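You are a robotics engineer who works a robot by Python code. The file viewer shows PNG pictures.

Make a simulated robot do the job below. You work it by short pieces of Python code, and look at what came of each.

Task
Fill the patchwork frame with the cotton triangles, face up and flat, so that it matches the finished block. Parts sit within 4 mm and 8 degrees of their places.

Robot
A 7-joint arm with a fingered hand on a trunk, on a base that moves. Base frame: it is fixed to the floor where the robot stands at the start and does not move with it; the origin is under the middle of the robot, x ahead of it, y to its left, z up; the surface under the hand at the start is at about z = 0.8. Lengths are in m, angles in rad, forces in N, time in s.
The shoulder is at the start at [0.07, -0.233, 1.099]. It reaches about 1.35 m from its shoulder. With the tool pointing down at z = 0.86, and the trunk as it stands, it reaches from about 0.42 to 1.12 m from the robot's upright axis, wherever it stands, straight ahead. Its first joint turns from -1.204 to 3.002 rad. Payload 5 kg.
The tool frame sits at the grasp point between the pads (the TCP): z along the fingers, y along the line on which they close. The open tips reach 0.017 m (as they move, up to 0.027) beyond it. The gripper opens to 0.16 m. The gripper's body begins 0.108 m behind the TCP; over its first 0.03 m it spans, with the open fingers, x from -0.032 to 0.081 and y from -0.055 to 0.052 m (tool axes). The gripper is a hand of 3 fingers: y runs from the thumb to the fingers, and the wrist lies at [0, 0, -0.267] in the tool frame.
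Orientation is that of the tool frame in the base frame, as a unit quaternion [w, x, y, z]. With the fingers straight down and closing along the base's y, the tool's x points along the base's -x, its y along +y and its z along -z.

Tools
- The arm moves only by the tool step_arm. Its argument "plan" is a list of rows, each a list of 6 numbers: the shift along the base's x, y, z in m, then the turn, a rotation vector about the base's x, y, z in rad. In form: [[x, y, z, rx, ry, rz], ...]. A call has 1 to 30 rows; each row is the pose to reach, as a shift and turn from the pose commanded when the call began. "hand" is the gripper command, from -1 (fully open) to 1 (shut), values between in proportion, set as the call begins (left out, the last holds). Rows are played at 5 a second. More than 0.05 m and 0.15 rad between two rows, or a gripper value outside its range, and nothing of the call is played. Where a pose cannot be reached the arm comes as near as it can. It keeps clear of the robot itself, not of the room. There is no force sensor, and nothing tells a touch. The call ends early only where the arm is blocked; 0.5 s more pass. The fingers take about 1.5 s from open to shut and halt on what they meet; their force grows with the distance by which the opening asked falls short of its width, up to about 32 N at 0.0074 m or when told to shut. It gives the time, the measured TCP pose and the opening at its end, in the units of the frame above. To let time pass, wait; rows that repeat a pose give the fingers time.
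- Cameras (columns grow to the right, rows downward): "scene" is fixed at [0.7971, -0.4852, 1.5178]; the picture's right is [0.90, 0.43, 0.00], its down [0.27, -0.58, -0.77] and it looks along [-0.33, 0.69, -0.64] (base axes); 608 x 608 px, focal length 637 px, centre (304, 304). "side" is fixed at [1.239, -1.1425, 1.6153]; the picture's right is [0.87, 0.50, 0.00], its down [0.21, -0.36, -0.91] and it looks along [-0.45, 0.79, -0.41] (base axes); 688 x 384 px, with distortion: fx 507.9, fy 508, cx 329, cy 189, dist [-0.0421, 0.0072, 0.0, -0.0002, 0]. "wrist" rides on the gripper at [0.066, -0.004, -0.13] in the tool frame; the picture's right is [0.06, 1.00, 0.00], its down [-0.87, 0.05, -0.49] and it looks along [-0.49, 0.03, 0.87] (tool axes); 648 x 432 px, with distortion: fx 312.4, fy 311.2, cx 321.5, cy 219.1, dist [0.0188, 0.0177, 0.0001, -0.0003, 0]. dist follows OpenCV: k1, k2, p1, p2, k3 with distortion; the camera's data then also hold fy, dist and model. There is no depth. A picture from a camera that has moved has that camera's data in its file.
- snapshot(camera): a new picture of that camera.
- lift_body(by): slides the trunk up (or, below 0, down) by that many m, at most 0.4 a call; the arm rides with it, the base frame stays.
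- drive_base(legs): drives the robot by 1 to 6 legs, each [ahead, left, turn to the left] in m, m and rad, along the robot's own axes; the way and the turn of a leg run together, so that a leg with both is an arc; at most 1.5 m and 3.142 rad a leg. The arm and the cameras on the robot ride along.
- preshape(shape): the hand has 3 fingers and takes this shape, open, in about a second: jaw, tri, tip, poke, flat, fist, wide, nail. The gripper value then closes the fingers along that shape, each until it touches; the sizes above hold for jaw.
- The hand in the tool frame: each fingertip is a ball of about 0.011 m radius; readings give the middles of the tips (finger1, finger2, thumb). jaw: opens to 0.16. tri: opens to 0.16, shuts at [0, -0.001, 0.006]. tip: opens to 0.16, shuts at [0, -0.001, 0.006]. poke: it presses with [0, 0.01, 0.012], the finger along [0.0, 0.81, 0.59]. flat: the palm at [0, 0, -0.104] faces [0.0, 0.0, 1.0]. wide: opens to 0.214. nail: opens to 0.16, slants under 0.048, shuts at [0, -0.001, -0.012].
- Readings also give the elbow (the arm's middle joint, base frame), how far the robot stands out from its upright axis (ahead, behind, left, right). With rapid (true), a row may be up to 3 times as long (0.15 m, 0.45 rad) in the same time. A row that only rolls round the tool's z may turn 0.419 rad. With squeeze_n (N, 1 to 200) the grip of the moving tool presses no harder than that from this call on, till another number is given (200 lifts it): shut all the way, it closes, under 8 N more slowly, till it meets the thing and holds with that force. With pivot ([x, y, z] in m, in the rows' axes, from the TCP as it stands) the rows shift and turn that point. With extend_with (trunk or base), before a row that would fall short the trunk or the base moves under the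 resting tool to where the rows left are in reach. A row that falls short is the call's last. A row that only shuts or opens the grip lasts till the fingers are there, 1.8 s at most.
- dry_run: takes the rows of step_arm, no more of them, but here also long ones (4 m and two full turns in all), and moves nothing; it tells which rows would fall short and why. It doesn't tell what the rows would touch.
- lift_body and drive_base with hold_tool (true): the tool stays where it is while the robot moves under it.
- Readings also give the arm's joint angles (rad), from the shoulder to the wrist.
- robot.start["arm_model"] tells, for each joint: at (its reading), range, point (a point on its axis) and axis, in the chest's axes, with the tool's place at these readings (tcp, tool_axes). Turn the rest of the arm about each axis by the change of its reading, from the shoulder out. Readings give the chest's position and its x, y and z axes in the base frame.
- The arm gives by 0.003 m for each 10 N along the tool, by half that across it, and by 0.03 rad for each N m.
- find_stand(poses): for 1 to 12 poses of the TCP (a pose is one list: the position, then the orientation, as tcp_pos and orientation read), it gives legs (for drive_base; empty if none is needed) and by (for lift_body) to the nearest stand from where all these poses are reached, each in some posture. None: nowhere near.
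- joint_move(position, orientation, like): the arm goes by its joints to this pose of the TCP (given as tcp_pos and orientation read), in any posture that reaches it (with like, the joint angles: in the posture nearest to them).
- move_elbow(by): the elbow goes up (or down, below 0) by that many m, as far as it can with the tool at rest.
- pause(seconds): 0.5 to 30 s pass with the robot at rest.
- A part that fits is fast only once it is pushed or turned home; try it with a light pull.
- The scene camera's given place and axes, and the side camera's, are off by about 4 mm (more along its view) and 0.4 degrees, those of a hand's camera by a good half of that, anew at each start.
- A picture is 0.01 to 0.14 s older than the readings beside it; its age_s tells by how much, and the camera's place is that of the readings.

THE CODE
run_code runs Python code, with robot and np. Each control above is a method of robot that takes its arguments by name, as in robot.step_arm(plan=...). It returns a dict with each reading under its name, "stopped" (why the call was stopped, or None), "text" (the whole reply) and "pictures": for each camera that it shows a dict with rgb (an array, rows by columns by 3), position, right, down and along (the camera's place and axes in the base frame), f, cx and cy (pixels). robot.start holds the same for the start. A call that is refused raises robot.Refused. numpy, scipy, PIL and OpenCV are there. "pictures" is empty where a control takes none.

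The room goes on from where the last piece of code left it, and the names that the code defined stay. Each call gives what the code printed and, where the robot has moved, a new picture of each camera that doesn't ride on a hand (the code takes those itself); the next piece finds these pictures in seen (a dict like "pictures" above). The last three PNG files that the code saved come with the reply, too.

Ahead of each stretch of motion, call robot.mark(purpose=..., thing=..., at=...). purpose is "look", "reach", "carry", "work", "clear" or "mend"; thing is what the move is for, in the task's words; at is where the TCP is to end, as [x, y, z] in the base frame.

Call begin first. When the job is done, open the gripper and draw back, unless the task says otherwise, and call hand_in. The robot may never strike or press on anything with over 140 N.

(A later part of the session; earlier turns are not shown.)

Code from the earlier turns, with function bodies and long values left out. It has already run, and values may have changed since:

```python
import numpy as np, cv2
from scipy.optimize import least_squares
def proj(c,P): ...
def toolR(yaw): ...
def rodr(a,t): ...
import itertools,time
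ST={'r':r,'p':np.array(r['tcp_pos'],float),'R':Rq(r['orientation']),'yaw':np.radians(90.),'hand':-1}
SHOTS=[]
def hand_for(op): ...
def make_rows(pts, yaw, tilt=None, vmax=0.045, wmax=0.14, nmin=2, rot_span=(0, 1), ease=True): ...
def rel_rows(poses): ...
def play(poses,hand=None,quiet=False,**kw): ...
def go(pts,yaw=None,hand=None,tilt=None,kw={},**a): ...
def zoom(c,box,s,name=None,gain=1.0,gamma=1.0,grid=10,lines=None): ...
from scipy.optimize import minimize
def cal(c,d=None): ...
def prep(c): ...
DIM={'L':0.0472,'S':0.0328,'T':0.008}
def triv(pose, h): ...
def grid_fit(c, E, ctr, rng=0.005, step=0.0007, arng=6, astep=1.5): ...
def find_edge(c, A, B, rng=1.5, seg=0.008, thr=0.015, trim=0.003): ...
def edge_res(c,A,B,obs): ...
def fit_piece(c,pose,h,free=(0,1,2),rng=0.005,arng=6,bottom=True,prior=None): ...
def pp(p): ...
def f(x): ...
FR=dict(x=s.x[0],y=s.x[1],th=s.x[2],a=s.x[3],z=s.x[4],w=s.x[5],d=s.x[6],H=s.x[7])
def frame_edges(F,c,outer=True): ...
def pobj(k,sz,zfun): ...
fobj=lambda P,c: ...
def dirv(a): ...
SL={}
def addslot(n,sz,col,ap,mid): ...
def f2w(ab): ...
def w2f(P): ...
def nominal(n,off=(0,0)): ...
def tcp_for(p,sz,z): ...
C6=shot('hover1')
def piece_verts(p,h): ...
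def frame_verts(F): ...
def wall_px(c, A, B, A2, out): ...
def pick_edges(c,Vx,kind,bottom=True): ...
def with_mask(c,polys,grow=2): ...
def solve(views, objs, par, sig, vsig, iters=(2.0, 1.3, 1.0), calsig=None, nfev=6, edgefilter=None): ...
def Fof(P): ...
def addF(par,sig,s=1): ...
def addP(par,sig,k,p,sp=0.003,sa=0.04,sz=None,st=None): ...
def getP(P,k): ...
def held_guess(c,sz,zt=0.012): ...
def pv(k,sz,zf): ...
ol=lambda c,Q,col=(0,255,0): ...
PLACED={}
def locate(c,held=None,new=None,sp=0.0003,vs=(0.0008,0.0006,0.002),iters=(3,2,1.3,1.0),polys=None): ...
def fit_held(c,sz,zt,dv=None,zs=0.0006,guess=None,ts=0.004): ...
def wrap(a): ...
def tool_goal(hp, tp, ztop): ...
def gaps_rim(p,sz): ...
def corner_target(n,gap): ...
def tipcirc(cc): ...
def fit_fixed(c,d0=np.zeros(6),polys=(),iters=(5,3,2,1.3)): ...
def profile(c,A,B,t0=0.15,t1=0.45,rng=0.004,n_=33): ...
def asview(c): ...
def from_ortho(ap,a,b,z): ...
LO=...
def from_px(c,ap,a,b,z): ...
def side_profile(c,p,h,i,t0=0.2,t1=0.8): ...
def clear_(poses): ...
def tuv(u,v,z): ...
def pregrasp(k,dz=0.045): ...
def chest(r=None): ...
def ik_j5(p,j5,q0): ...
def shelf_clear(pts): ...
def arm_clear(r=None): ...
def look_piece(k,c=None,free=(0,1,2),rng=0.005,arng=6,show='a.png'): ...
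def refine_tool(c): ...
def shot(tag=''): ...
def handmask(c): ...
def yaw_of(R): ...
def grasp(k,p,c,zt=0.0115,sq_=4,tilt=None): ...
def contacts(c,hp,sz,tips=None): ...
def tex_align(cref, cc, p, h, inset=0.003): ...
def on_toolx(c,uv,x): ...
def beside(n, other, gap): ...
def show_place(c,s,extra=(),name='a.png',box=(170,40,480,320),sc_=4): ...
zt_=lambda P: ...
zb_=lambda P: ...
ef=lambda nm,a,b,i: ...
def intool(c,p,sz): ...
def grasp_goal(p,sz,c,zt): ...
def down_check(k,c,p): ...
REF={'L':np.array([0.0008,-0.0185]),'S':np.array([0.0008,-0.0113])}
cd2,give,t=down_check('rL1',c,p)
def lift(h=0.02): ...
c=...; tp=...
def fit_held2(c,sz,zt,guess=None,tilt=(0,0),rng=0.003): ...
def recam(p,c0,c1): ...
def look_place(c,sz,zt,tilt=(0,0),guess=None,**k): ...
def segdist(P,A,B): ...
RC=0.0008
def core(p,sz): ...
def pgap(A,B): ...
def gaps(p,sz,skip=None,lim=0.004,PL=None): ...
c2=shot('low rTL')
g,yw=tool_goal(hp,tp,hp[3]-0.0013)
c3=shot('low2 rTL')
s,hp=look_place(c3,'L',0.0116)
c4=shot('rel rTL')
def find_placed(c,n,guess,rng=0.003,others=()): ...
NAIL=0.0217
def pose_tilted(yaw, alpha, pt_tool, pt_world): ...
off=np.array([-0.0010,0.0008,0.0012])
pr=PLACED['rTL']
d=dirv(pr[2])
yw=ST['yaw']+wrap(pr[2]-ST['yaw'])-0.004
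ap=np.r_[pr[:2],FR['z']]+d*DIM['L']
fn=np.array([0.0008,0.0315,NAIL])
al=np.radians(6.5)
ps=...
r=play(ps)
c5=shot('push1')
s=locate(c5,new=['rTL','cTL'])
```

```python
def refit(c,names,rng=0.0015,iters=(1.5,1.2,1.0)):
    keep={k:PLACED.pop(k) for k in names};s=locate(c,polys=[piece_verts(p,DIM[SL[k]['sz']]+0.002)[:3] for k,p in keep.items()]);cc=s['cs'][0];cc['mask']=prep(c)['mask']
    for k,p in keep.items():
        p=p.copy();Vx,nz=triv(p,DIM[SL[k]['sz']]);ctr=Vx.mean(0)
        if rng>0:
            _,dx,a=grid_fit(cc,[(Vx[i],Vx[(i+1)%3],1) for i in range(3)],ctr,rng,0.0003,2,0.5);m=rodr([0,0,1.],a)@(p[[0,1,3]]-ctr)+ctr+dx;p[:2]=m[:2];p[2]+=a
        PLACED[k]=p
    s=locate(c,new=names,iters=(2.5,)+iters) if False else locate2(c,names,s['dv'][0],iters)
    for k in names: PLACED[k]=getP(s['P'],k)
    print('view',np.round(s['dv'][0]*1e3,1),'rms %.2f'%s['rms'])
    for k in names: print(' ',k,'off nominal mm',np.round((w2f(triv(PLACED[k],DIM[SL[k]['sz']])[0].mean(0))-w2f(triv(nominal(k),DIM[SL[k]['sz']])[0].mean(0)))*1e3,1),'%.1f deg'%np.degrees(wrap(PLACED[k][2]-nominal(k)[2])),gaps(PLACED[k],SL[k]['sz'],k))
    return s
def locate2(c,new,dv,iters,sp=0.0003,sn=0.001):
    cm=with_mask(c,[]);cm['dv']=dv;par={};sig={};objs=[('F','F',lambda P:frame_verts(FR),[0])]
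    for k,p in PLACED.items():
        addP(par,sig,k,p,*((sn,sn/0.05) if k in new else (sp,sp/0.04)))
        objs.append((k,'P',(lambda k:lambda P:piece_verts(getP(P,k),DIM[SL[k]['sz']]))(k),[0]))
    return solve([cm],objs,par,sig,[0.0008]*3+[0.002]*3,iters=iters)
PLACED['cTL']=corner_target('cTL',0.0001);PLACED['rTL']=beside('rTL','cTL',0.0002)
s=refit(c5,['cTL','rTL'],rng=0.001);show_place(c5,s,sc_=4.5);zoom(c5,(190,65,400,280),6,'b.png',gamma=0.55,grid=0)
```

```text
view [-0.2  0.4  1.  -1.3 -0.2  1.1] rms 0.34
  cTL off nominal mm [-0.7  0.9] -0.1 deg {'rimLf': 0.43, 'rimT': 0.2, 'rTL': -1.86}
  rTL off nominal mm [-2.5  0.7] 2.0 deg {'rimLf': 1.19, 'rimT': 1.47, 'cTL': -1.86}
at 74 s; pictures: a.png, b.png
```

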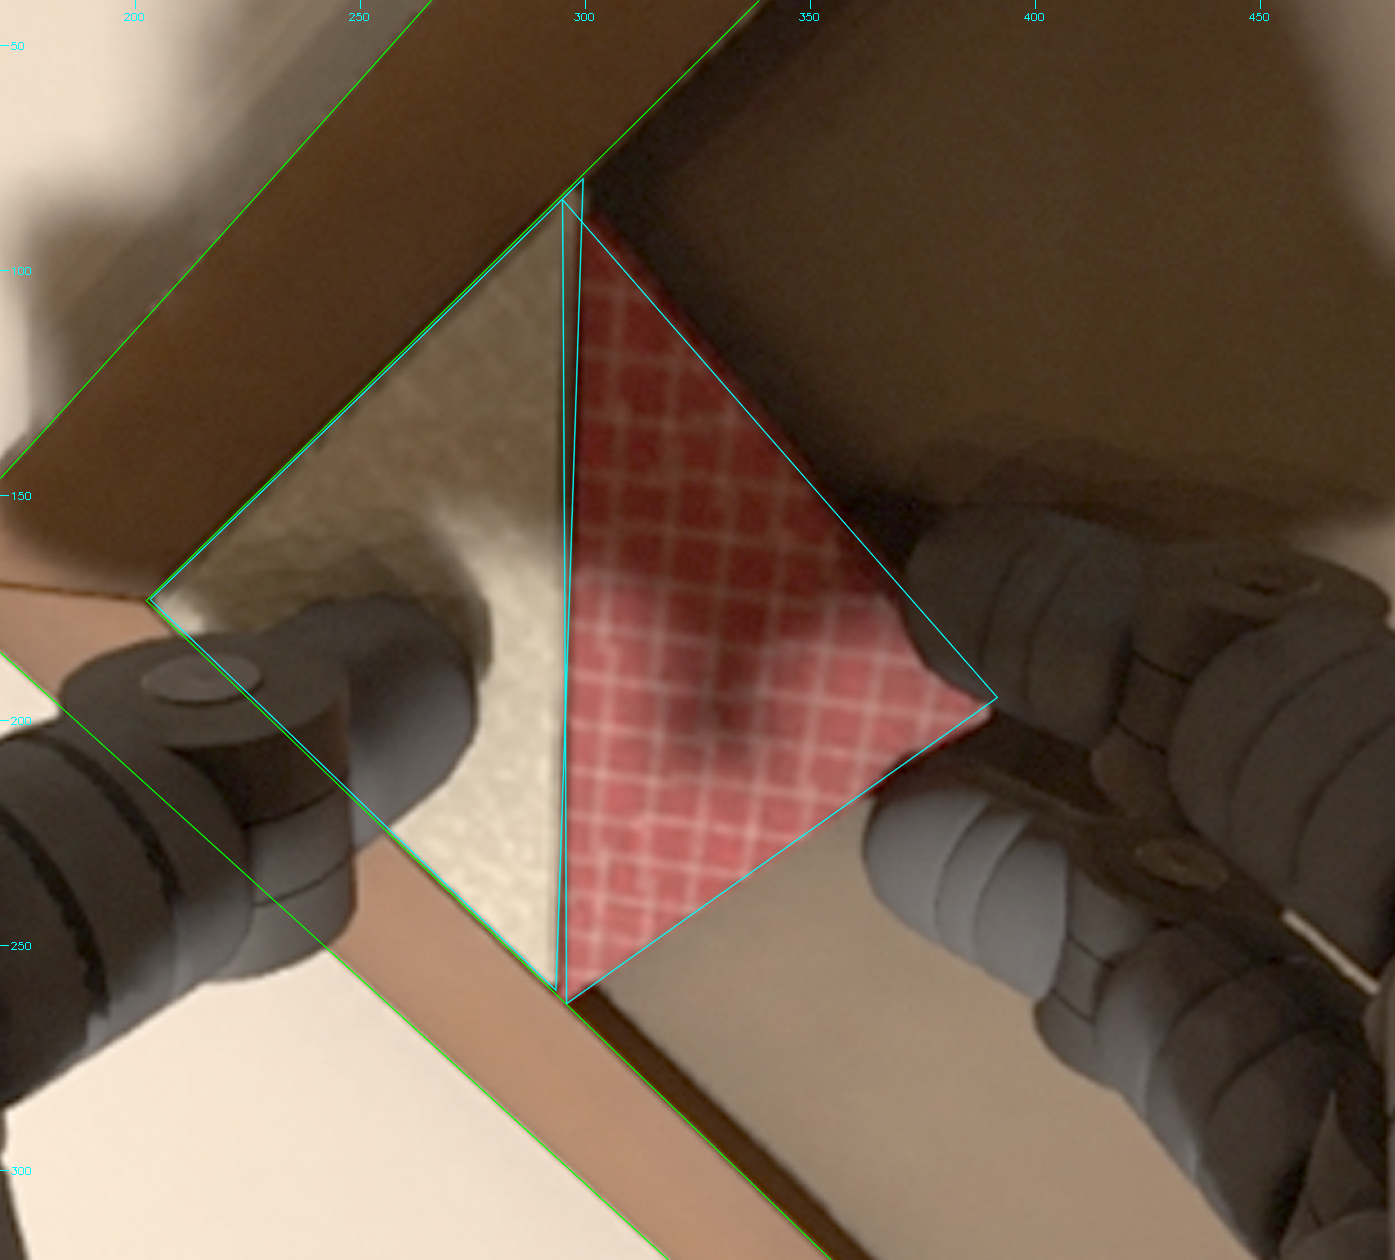

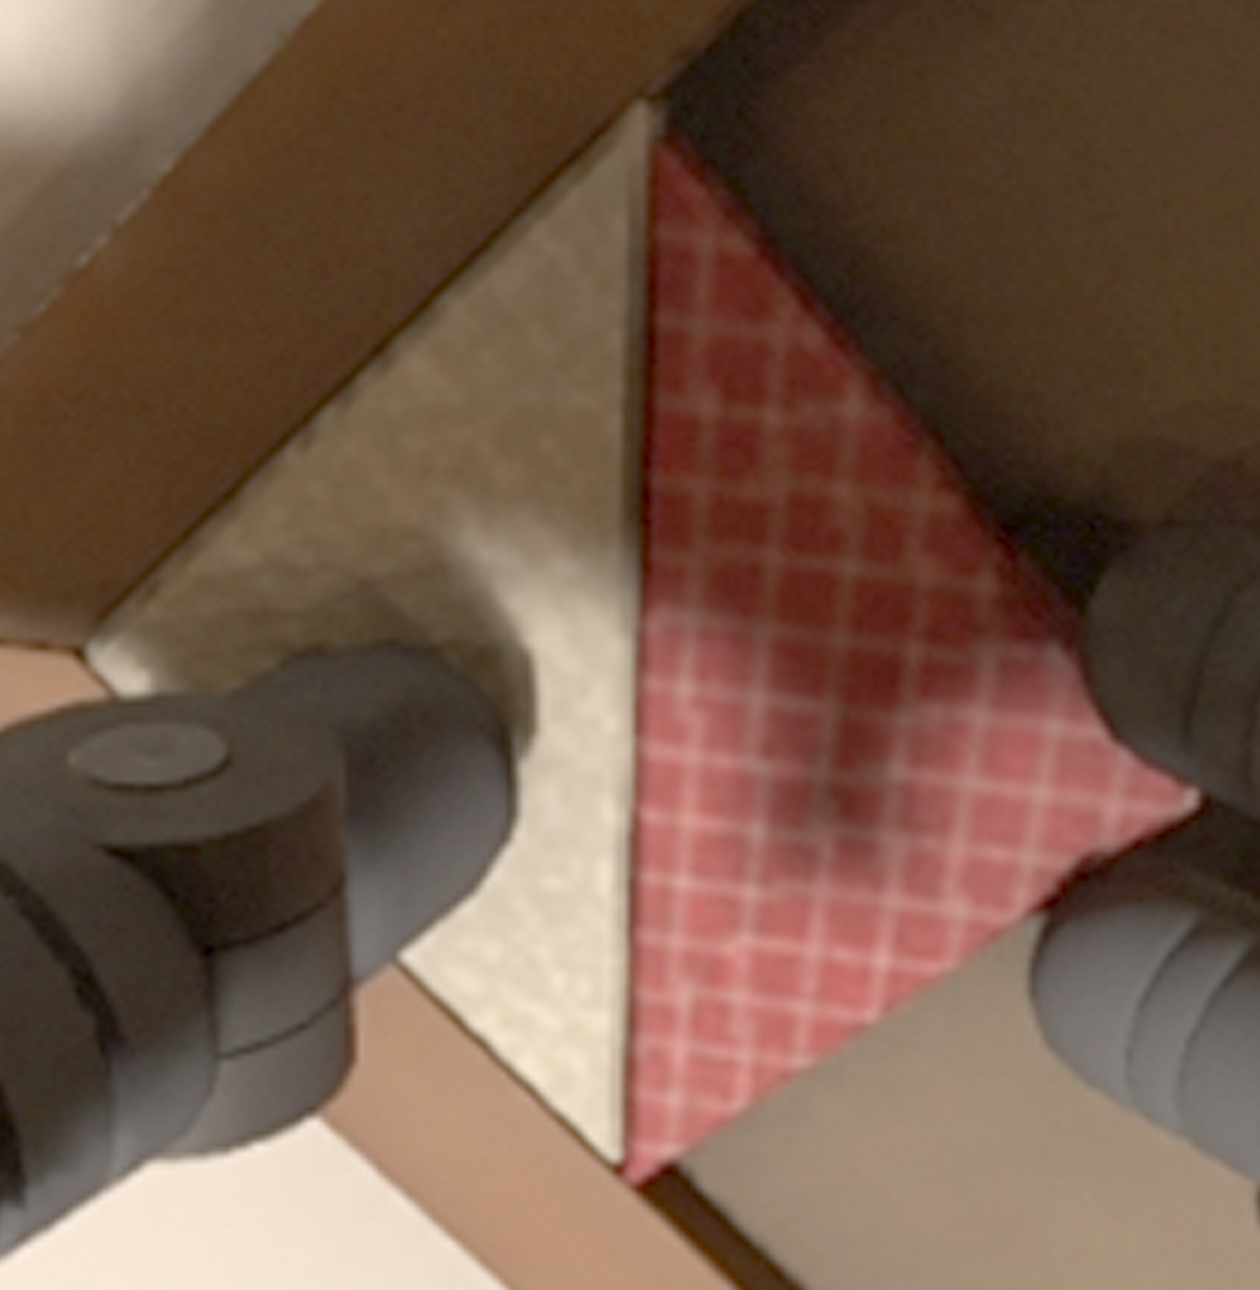

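```python
RES=0.0004
def hpimg(c):
    if 'HP' not in c:
        I=c['rgb'].astype(np.float32).mean(2)+6;a=np.log(cv2.GaussianBlur(I,(0,0),0.7));b=cv2.medianBlur(a,5);b=cv2.GaussianBlur(b,(0,0),2.2)
        sm_=np.log(cv2.GaussianBlur(I,(0,0),2.5));gm=np.hypot(cv2.Sobel(sm_,cv2.CV_32F,1,0)/8,cv2.Sobel(sm_,cv2.CV_32F,0,1)/8)
        c['HP']=(np.clip(a-b,-0.12,0.12)/(1+(gm/0.03)**2)).astype(np.float32)
    return c['HP']
def pgrid(sz,pad=0):
    h=DIM[sz];n=int(h/RES)+1;xs=np.arange(-pad,n+pad+1)*RES;ys=np.arange(-n-pad,n+pad+1)*RES;return np.meshgrid(xs,ys)
def prect(cc,p,sz,pad=0,grow=5):
    X,Y=pgrid(sz,pad);p=np.r_[p,0,0][:6];R=rodr([0,0,1.],p[2])@rodr([0,1.,0],-p[4])@rodr([1.,0,0],p[5])
    uv=proj(cc,np.stack([X,Y,0*X],-1)@R.T+p[[0,1,3]]).astype(np.float32)
    m=cv2.remap(cv2.dilate(cc['mask'],np.ones((grow,grow),np.uint8)),uv[...,0],uv[...,1],cv2.INTER_NEAREST,borderValue=1)==0
    return cv2.remap(hpimg(cc),uv[...,0],uv[...,1],cv2.INTER_CUBIC)*m,m
def inside(sz,ins=0.0022):
    X,Y=pgrid(sz);return (X>ins)&((DIM[sz]-X-np.abs(Y))/np.sqrt(2)>ins)
def make_tpl(obs,sz):
    T=0;W=0
    for cc,p in obs:
        t,m=prect(cc,p,sz);T=T+t;W=W+m
    return (T/np.maximum(W,1)*inside(sz)).astype(np.float32)
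def tex_find(cc,T,p,sz,rng=0.003,arng=3.0):
    pad=int(rng/RES);best=(-9,);p=np.r_[p,0,0][:6].copy();M=inside(sz).astype(np.float32)
    ctr=lambda q:q[:2]+dirv(q[2])[:2]*DIM[sz]/3
    def turned(q,a):
        o=q.copy();o[2]+=a;o[:2]=ctr(q)-dirv(o[2])[:2]*DIM[sz]/3;return o
    for a in np.radians(np.arange(-arng,arng+1e-6,0.6)):
        q=turned(p,a);I,m=prect(cc,q,sz,pad);C=cv2.matchTemplate(I.astype(np.float32),T,cv2.TM_CCORR);i=np.unravel_index(C.argmax(),C.shape)
        if C[i]>best[0]: q[:2]+=(rodr([0,0,1.],q[2])@[(i[1]-pad)*RES,(i[0]-pad)*RES,0])[:2];best=(C[i],q)
    q0=best[1]
    def ncc(x):
        q=turned(q0,x[2]*0.02);q[:2]+=x[:2]*1e-3;I,m=prect(cc,q,sz);I=I*M;return -(I*T).sum()/np.sqrt((I*I).sum()*((T*m)**2).sum()+1e-12)
    s=minimize(ncc,np.zeros(3),method='Nelder-Mead',options=dict(initial_simplex=np.r_[np.zeros((1,3)),np.eye(3)*0.25],xatol=0.02,fatol=1e-4));q=turned(q0,s.x[2]*0.02);q[:2]+=s.x[:2]*1e-3
    return q,-s.fun
def best_edge_pose(c,p,sz):
    # pose from the two clean outline edges, near leg weighted low
    t=c['Rt'].T@(p[[0,1,3]]-c['tcp']);return fit_held2(c,sz,t[2],guess=np.r_[t[:2],wrap(p[2]-yaw_of(c['Rt']))],rng=0.0015)
TPL={}
pa,inf=best_edge_pose(cd2,np.r_[0.4554,0.2872,np.radians(63.7),cd2['tcp'][2]-0.0113,0,0],'L');print(pp(pa),inf)
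TPL['rTL']=make_tpl([(cal(prep(cd2)),pa)],'L')
pa,inf=fit_held2(C6,'L',0.0111);print(inf);TPL['cTL']=make_tpl([(cal(prep(C6)),pa)],'L')
def refit(c,names,rng=0.003,arng=3,held=None,verbose=True):
    keep={k:PLACED.pop(k) for k in names}
    s=locate(c,held,polys=[piece_verts(p,DIM[SL[k]['sz']]+0.002)[:3] for k,p in keep.items()]);cc=s['cs'][0];cc['mask']=with_mask(c,[piece_verts(held[0],DIM[held[1]])] if held else [])['mask']
    q={}
    for k,p in keep.items(): PLACED[k],q[k]=tex_find(cc,TPL[k],p,SL[k]['sz'],rng,arng)
    s['P']={k+'.'+n:PLACED[k][j] for k in PLACED for j,n in enumerate(['x','y','th','z','a','b'])}
    if verbose:
        print('view',np.round(s['dv'][0]*1e3,1),'rms %.2f'%s['rms'])
        for k in names: print(' ',k,'ncc %.2f'%q[k],'off nominal mm',offnom(k),'%.1f deg'%np.degrees(wrap(PLACED[k][2]-nominal(k)[2])),gaps(PLACED[k],SL[k]['sz'],k))
    return s
def offnom(k,p=None):
    h=DIM[SL[k]['sz']];return np.round((w2f(triv(PLACED[k] if p is None else p,h)[0].mean(0))-w2f(triv(nominal(k),h)[0].mean(0)))*1e3,1)
for cc in (c4,c5):
    PLACED['cTL']=corner_target('cTL',0.0004);PLACED['rTL']=beside('rTL','cTL',0.001)
    t0=time.time();s=refit(cc,['cTL','rTL']);print(time.time()-t0)
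show_place(c5,s,sc_=4.5)
```

```text
[0.4547 0.2873 63.5 deg z 0.8134 tilt 0.0 0.0] {'n': [7, 15, 9], 'mean': [0.39, 0.01, 0.03]}
{'n': [4, 10, 7], 'mean': [-0.68, -0.02, -0.03]}
view [-0.6 -0.5  0.  -1.6  1.9 -0.9] rms 0.26
  cTL ncc 0.57 off nominal mm [-0.5 -0.5] 0.6 deg {'rimLf': 0.37, 'rimT': 1.17, 'rTL': 1.06}
  rTL ncc 0.78 off nominal mm [-0.3 -1.3] 1.3 deg {'rimLf': 3.1, 'rimT': 3.73, 'cTL': 1.06}
1.3231005668640137
view [ 0.1  0.6  0.3 -1.   0.4  1.3] rms 0.18
  cTL ncc 0.67 off nominal mm [-1.6  0.3] 0.2 deg {'rimLf': -0.6, 'rimT': 0.69, 'rTL': 0.24}
  rTL ncc 0.76 off nominal mm [-2.5 -0. ] 0.6 deg {'rimLf': 0.65, 'rimT': 2.7, 'cTL': 0.24}
1.480940341949463
at 74 s; pictures: a.png
```

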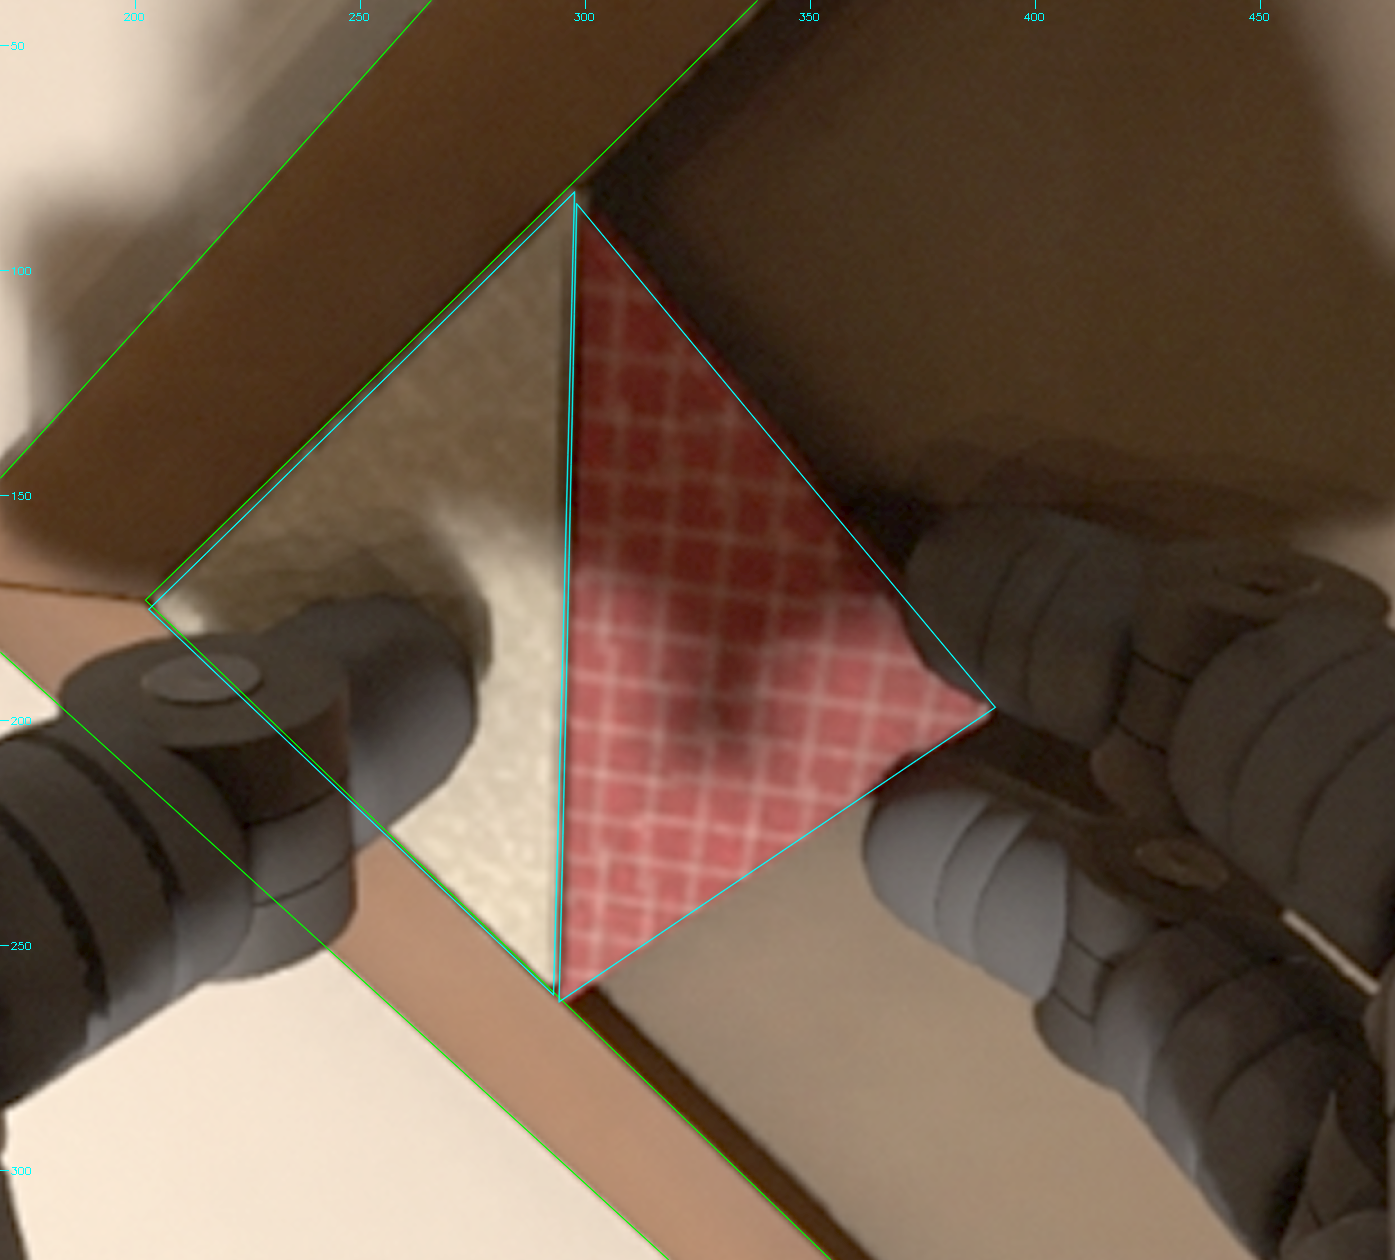

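```python
PLACED['cTL']=corner_target('cTL',0.0001);PLACED['rTL'][:2]+=(toolR(PLACED['rTL'][2])[:2,0]*0.0003)
PRE={'L':0.041,'S':0.027}
def near_yaw(a,ref): return ref+wrap(a-ref)
def mid_at(p):
    q,e,pts,mid=ik_j5(np.array(p),-1.18,[1.65,0.8,-2.05,1.8,-1.18,0,0]);return np.radians(mid)
def travel(g,yaw,via=(),h0=0.03,h1=0.015,span=(0.03,0.95),back=None,tilt=None,vmax=0.045):
    p0=ST['p'];pts=[p0+[0,0,h0]]+list(via)+[np.array(g)+[0,0,h1],g]
    return make_rows(pts,yaw,tilt,wmax=0.143,rot_span=span,vmax=vmax)
def with_lead(lead,fn):
    # rows 'lead' first, then the path fn() planned from their end
    keep=(ST['p'].copy(),ST['R'].copy(),ST['yaw']);ST['p'],ST['R'],ST['yaw']=lead[-1]
    try: ps=fn()
    finally: ST['p'],ST['R'],ST['yaw']=keep
    return lead+ps
def check_path(ps,dry_=True):
    z=np.array([q[0][2] for q in ps]);print('rows',len(ps),'block/wall clear',[float(x) for x in clear_(ps)],'z',np.round(z[[0,1,2,len(z)//2,-3,-1]],3),'zmax %.3f'%z.max())
    if dry_:
        qq=ps if len(ps)<=30 else [ps[int(round(i))] for i in np.linspace(0,len(ps)-1,30)]
        t=robot.dry_run(plan=rel_rows(qq))['text'];okk=t.startswith('every row')
        if not okk: print(t)
        return okk and min(clear_(ps))>0.012
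def up_rows(back=0.0):
    d=dirv(ST['yaw'])*back;return [(ST['p']+d+[0,0,0.005],ST['R'],ST['yaw'])]
def reach(k,yaw=None,via=(),lead=None,span=(0.03,0.9),name=None,dz=0.036,**kw):
    g=pregrasp(k,dz);yaw=near_yaw(LO[k][2],mid_at(g)) if yaw is None else yaw
    ps=with_lead(lead or up_rows(),lambda:travel(g,yaw,via,span=span,**kw))
    if not check_path(ps): return False
    robot.mark(purpose='reach',thing=name or nice(k),at=[float(g[0]),float(g[1]),float(LO[k][3]+0.0115)])
    play(ps,hand=hand_for(PRE[k[1]]));print('shelf',arm_clear());return True
def nice(k): return ('large ' if k[1]=='L' else 'small ')+{'c':'cream','r':'red','y':'yellow','g':'green','b':'blue'}[k[0]]+' triangle'
if reach('cL3',via=[tuv(0.36,0.36,0.865),tuv(0.1,0.48,0.86)],lead=[(ST['p']+dirv(ST['yaw'])*0.002+[0,0,0.003],ST['R'],ST['yaw']),(ST['p']+dirv(ST['yaw'])*0.002+[0,0,0.012],ST['R'],ST['yaw'])],h0=0.02):
    p,c=look_piece('cL3')
```

```text
rows 24 block/wall clear [0.098, 0.189] z [0.833 0.842 0.85  0.861 0.854 0.844] zmax 0.861
t 78.8 tcp [0.2783, 0.5354, 0.8442] err mm [ 1.1 -1.9 -0. ] mrad [-1. -3. -1.] open 0.0395 q [ 1.61  0.28 -1.94  1.34 -1.23  0.1   1.38] elb [0.35 0.41 1.35] 
shelf 0.046
cL3 [0.2924 0.5262 144.0 deg z 0.8082 tilt 0.0 0.0] -> [0.2896 0.5286 144.9 deg z 0.8082 tilt 0.0 0.0] [6, 11, 7] 0.47 [0.06, 0.16, 0.21]
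at 79 s; pictures: scene, side, a.png
```

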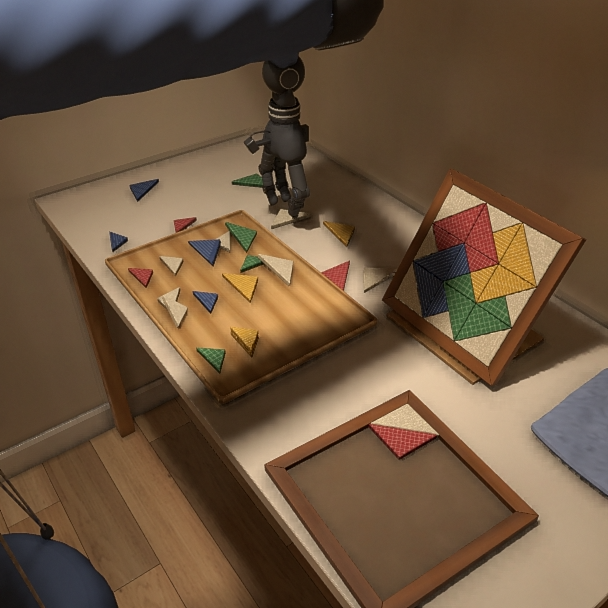

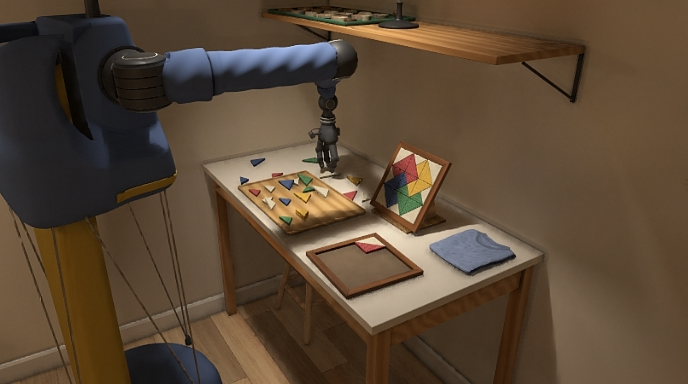

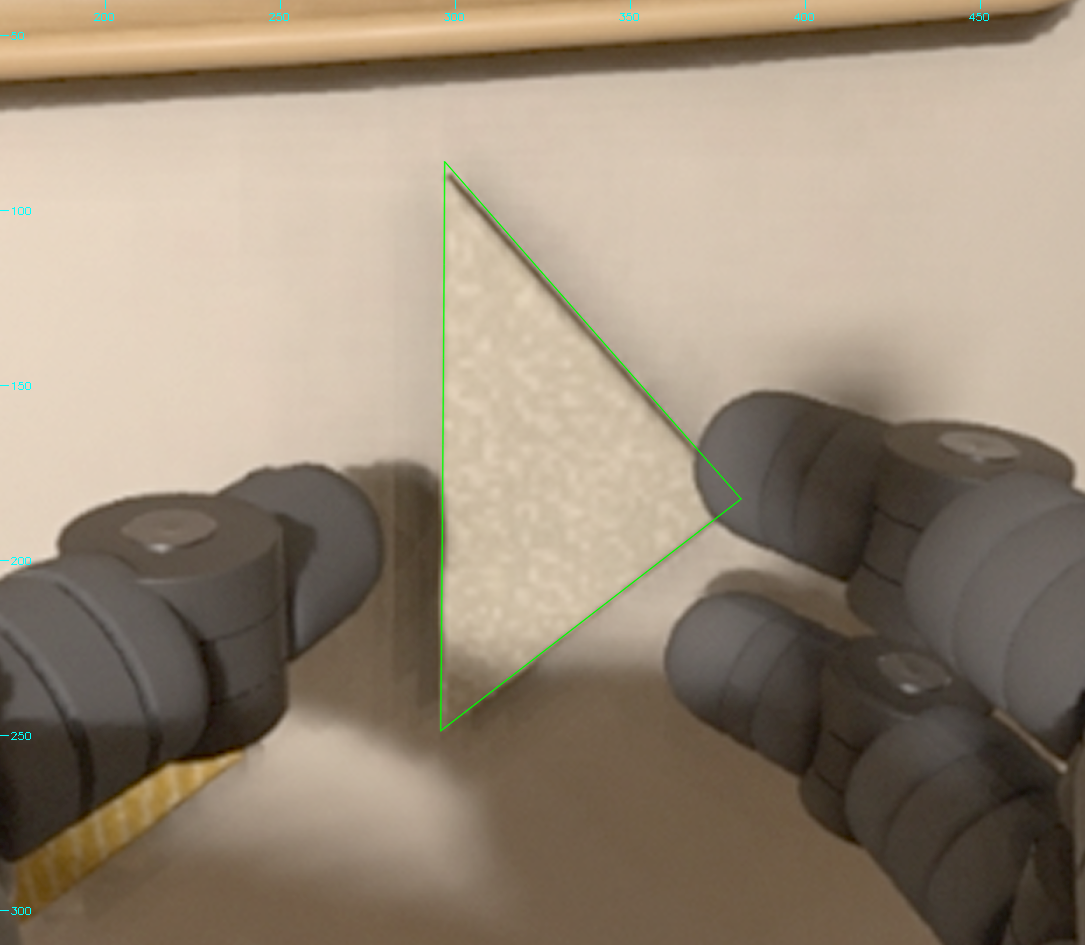

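```python
HELD={}
def pick(k,p,c,zt=0.0110,sq_=3,tilt=None):
    sz=k[1];g,yw=grasp_goal(p,sz,c,zt)
    go([g],yw,vmax=0.014,kw=dict(quiet=True));cd,give,t=down_check(k,c,p)
    if give[2]<0.00012:
        go([ST['p']-[0,0,0.0006]],nmin=1,kw=dict(quiet=True));cd,give,t=down_check(k,c,p)
    e=t[:2]-REF[sz];lat=cd['Rt']@np.r_[e,0] if np.abs(e).max()>0.0011 else np.zeros(3);lat[2]=0
    if give[2]>0.00035 or lat.any():
        go([ST['p']+lat+[0,0,max(0,give[2]-0.00005)]],nmin=1,kw=dict(quiet=True));cd,give,t=down_check(k,c,p)
    r=go([ST['p']],hand=1,nmin=1,kw=dict(squeeze_n=sq_,quiet=True));cs_=shot('shut '+k);print('shut',r['opening'],np.round(np.array(r['fingertips'])*1e3,1).tolist(),'cmd z over top %.1f'%((ST['p'][2]-p[3])*1e3))
    HELD.clear();HELD.update(k=k,sz=sz,zt=0.0116,down=cd,shut=cs_,pre=c,p=p,op=r['opening'],tilt=(0,0))
    zoom(cs_,(200,70,470,290),3.5,'a.png',gamma=0.55)
    return r
pz,inf=fit_piece(c,p,DIM['L'],free=(0,1,2,3),rng=0);print(pp(pz),inf['mean'])
p[:2]+=toolR(p[2])[:2,0]*(-0.0004)
r=pick('cL3',p,c)
```

```text
[0.2898 0.5288 144.8 deg z 0.8073 tilt 0.0 0.0] [-0.0, 0.01, -0.09]
give mm [-1.16  0.81  0.72] piece in tool [  0.7 -19.9  12.1] cost 0.67
give mm [-0.71  1.47  0.61] piece in tool [  1.6 -18.5  12.7] cost 0.53
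shut 0.0289 [[15.6, 24.4, 6.5], [-14.8, 23.8, 6.2], [-0.3, -27.7, 4.9]] cmd z over top 11.7
at 81 s; pictures: scene, side, a.png
```

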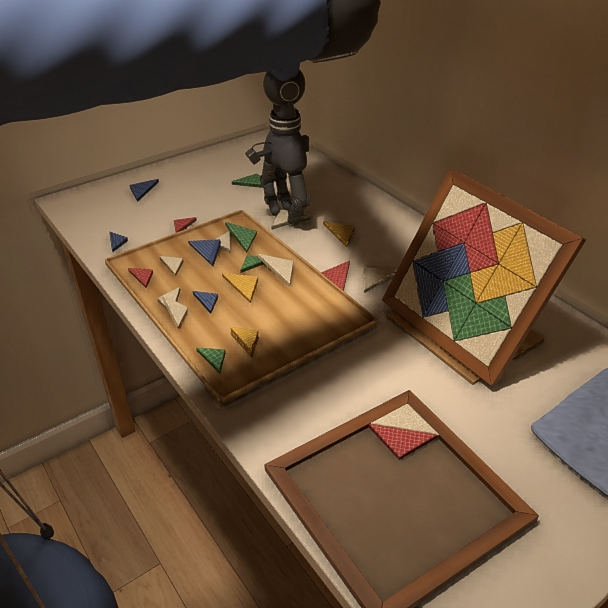

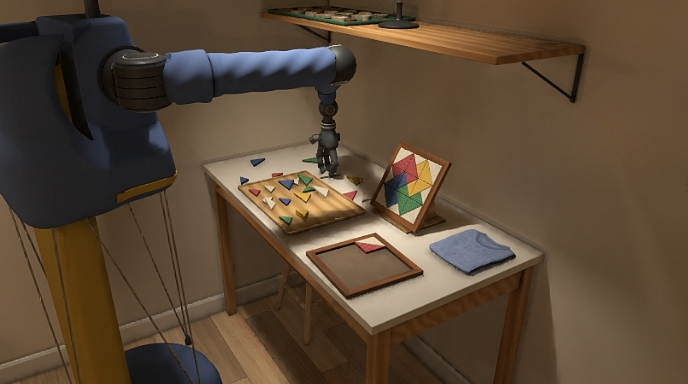

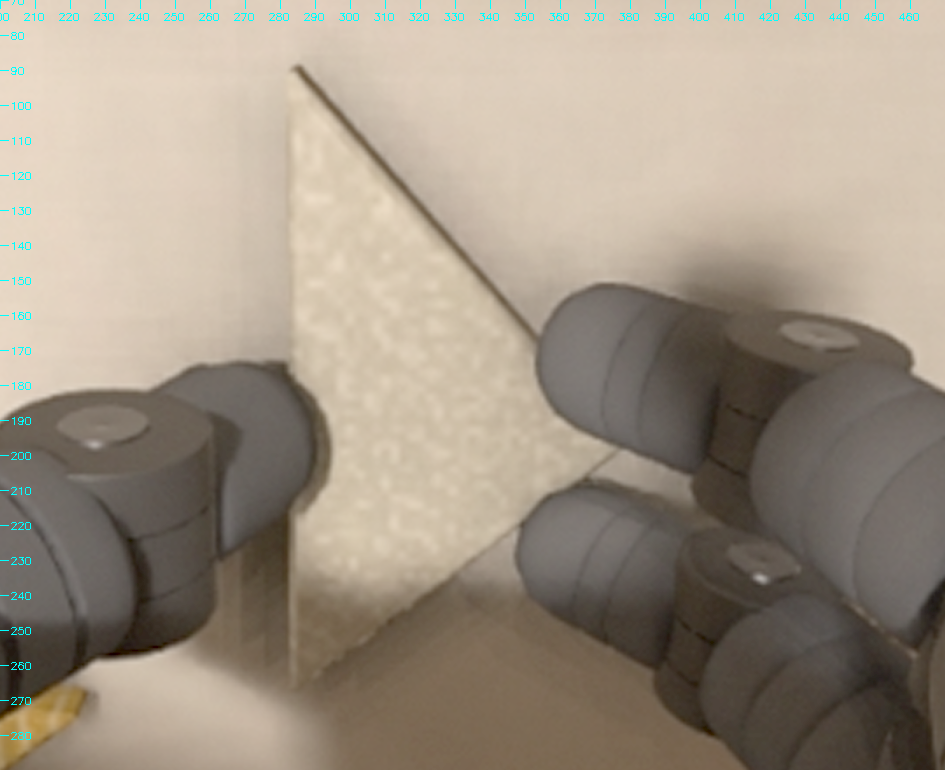

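```python
robot.mark(purpose='mend',thing='large cream triangle',at=[float(ST['p'][0]),float(ST['p'][1]),0.818])
r0=go([ST['p']],hand=hand_for(0.038),nmin=1,kw=dict(quiet=True));cd,give,t=down_check('cL3',c,p)
r=go([ST['p']-[0,0,0.0017]],nmin=1,kw=dict(quiet=True));cd,give,t=down_check('cL3',c,p);print(r0['fingertips'],r['fingertips'])
r=go([ST['p']],hand=1,nmin=1,kw=dict(squeeze_n=3));print(r['fingertips']);cs_,give,t=down_check('cL3',c,p)
HELD.update(down=cd,shut=cs_,op=r['opening'])
zoom(cs_,(200,70,470,290),3.5,'a.png',gamma=0.55)
for cc in SHOTS[-7:]: print(cc['tag'],np.round((cc['tcp']-cc['cmd'])*1e3,1),np.round((cc['tcp_r']-cc['cmd'])*1e3,1))
```

```text
give mm [-1.77  2.39  0.66] piece in tool [  1.7 -19.9  12.7] cost 0.57
give mm [-2.48  2.25  1.07] piece in tool [  1.2 -20.4  11.4] cost 0.71
[[0.015, 0.0293, 0.0056], [-0.0148, 0.0299, 0.0069], [0.0001, -0.031, 0.0053]] [[0.015, 0.0293, 0.0056], [-0.0148, 0.0299, 0.0069], [0.0001, -0.031, 0.0053]]
t 83.7 tcp [0.2749, 0.541, 0.8193] err mm [-1.5  0.9  1.1] mrad [-2. -1. -2.] open 0.0305 q [ 1.58  0.27 -1.95  1.31 -1.21  0.09  1.35] elb [0.34 0.41 1.33] 
[[0.0152, 0.0259, 0.0063], [-0.0146, 0.0264, 0.0068], [0.0002, -0.0272, 0.0047]]
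give mm [-1.08  1.36  1.53] piece in tool [  1.3 -18.8  11.9] cost 0.57
pre cL3 [-0.1 -0.6  0.3] [ 1.1 -1.9 -0. ]
down cL3 [-0.5 -0.2  0.3] [-0.6  0.4  0.2]
down cL3 [-0.3  2.4  0. ] [-0.   0.6  1.4]
shut cL3 [-0.4  2.2  0.2] [-0.   0.5  1.5]
down cL3 [-0.6  2.2  0. ] [-0.2  0.5  1.4]
down cL3 [-1.6  0.4  0.7] [-1.6  1.   0.8]
down cL3 [-1.5  0.3  1. ] [-1.5  0.9  1.1]
at 84 s; pictures: scene, side, a.png
```

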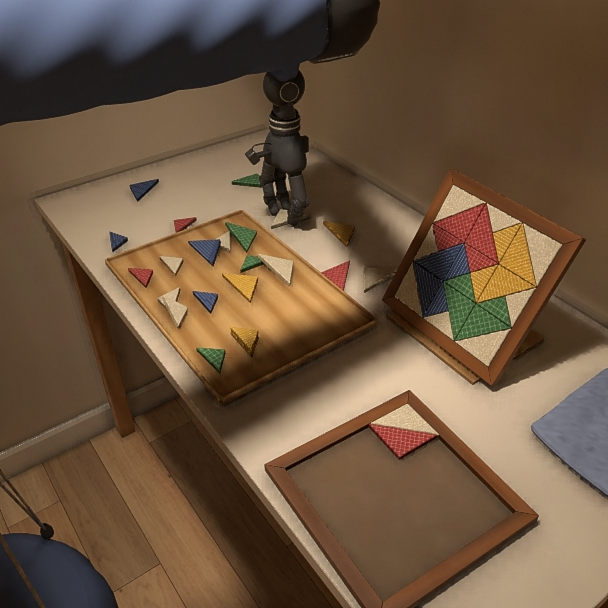

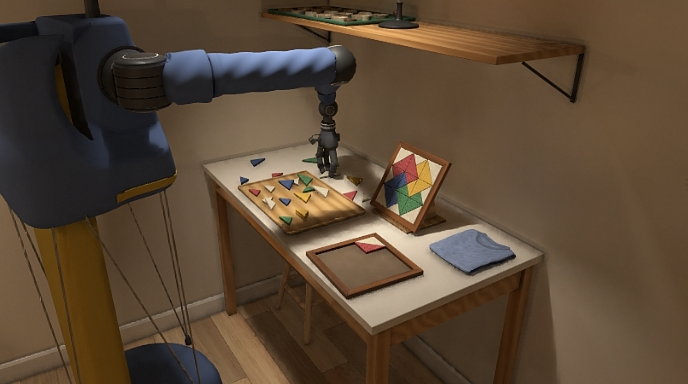

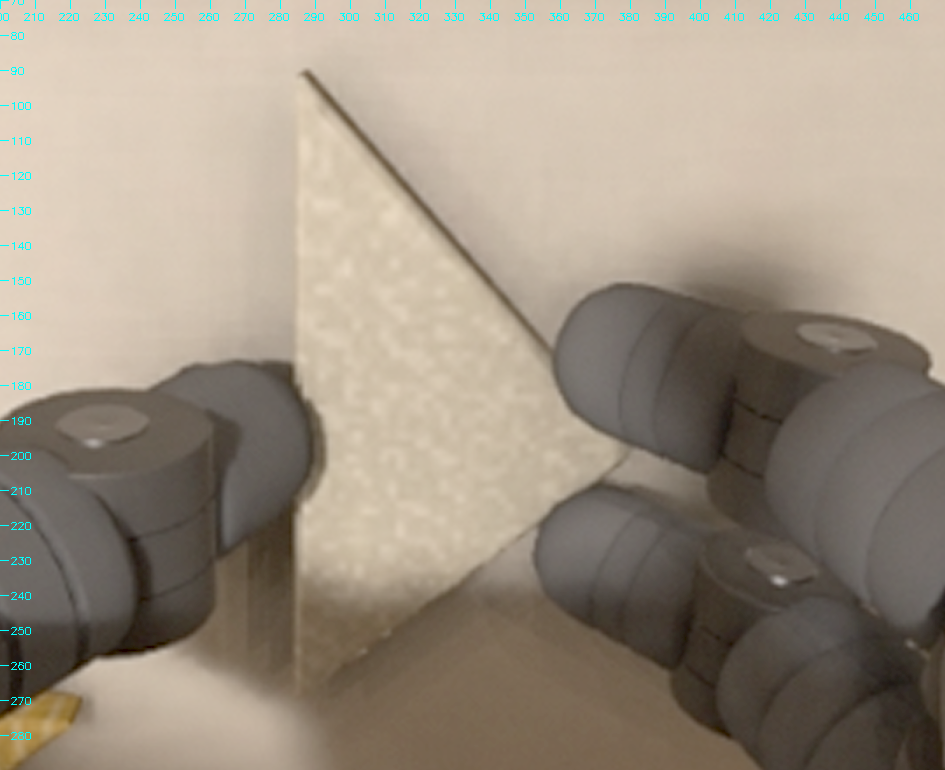

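```python
ZREL=0.0106   # top of the held piece over the rim at release
def carry(n,tp,yaw=None,via=(),span=(0.0,0.95),h0=0.012,h1=0.02,hov=0.003,vmax=0.04,fresh=True):
    sz=HELD['sz'];R=toolR(tp[2]);g=np.r_[tp[:2],FR['z']+ZREL+hov]-R@np.r_[REF[sz],HELD['zt']]
    robot.mark(purpose='carry',thing=nice(HELD['k']),at=[float(g[0]),float(g[1]),float(g[2]-hov)])
    if fresh:
        r=lift(0.022)
        if r['opening']<HELD['op']-0.001: print('grip changed');return False
        HELD['lift']=shot('lift');LO.pop(HELD['k'],None)
    yaw=near_yaw(tp[2],mid_at(g)) if yaw is None else yaw
    ps=travel(g,yaw,via,h0,h1,span,vmax=vmax)
    if not check_path(ps): return False
    r=play(ps);HELD.update(n=n,tp=tp)
    if r['opening']<HELD['op']-0.002: print('LOST');return False
    return True
def hover_look(name='a.png',others=(),**k):
    c=shot('hover '+HELD['n']);sz=HELD['sz']
    if others:
        h0,_=fit_held2(c,sz,HELD['zt'],tilt=HELD['tilt']);refit(c,list(others),rng=0.002,arng=2,held=(h0,sz))
    s,hp=look_place(c,sz,HELD['zt'],tilt=HELD['tilt'],**k);tp=HELD['tp'];d=hp-tp
    print('held gaps',gaps(hp,sz),'| off target (tool x,y) mm',np.round(toolR(tp[2]).T@np.r_[d[:2],0]*1e3,2)[:2],'%.2f deg'%np.degrees(wrap(d[2])),'top over rim %.1f'%((hp[3]-FR['z'])*1e3),'cmd z %.4f'%ST['p'][2])
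    HELD.update(c=c,s=s,hp=hp)
    if name: show_place(c,s,[(hp,sz)],name,box=(130,10,520,380),sc_=3)
    return c,s,hp
tp=corner_target('cBL',0.0013)
if carry('cBL',tp,via=[tuv(0.2,0.36,0.865)]): c,s,hp=hover_look()
```

```text
t 84.9 tcp [0.2761, 0.5412, 0.8408] err mm [-0.3  1.1  0.6] mrad [ 0.  0. -5.] open 0.0308 q [ 1.6   0.28 -1.93  1.32 -1.23  0.1   1.36] elb [0.34 0.41 1.34] 
rows 19 block/wall clear [0.139, 0.198] z [0.844 0.848 0.85  0.857 0.848 0.838] zmax 0.857
t 89.2 tcp [0.5857, -0.028, 0.8395] err mm [ 1.5 -2.9  1.5] mrad [ 2. -1.  3.] open 0.0253 q [ 1.71  1.49 -2.11  2.28 -1.25 -0.26  0.22] elb [0.86 0.02 1.34] 
LOST
at 89 s; pictures: scene, side
```

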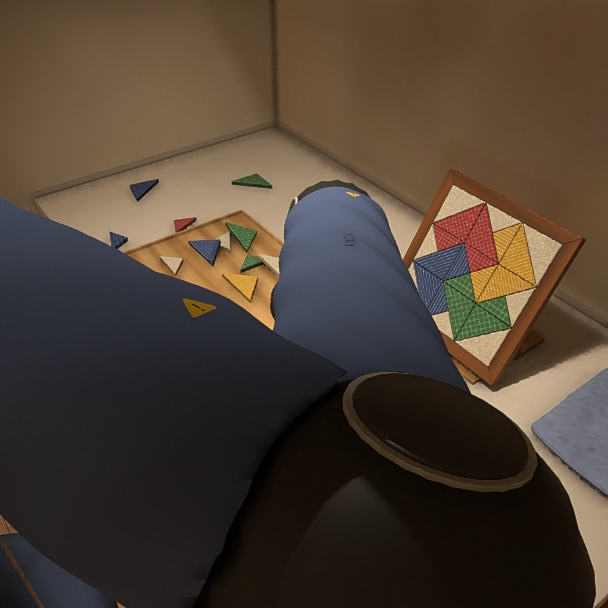

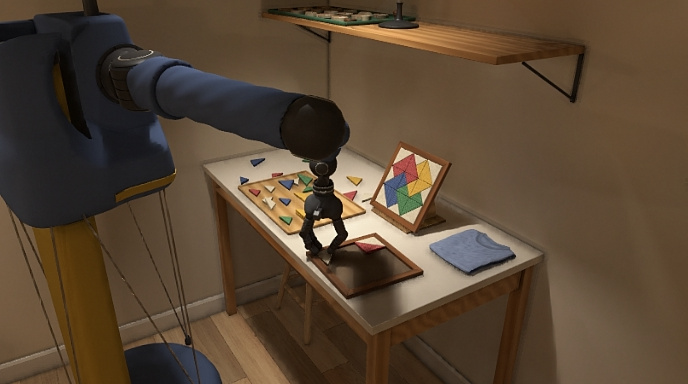

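```python
c=shot('lost?');print(ST['r']['fingertips'],c['tcp'])
zoom(c,(100,0,560,432),3,'a.png',gamma=0.6,grid=50);zoom(seen['side'],(285,215,385,290),11,'b.png',gamma=0.6)
```

```text
[[0.015, 0.0239, 0.0063], [-0.0149, 0.0225, 0.0062], [0.0002, -0.0234, 0.0048]] [ 0.5837 -0.0265  0.8386]
at 90 s; pictures: a.png, b.png
```

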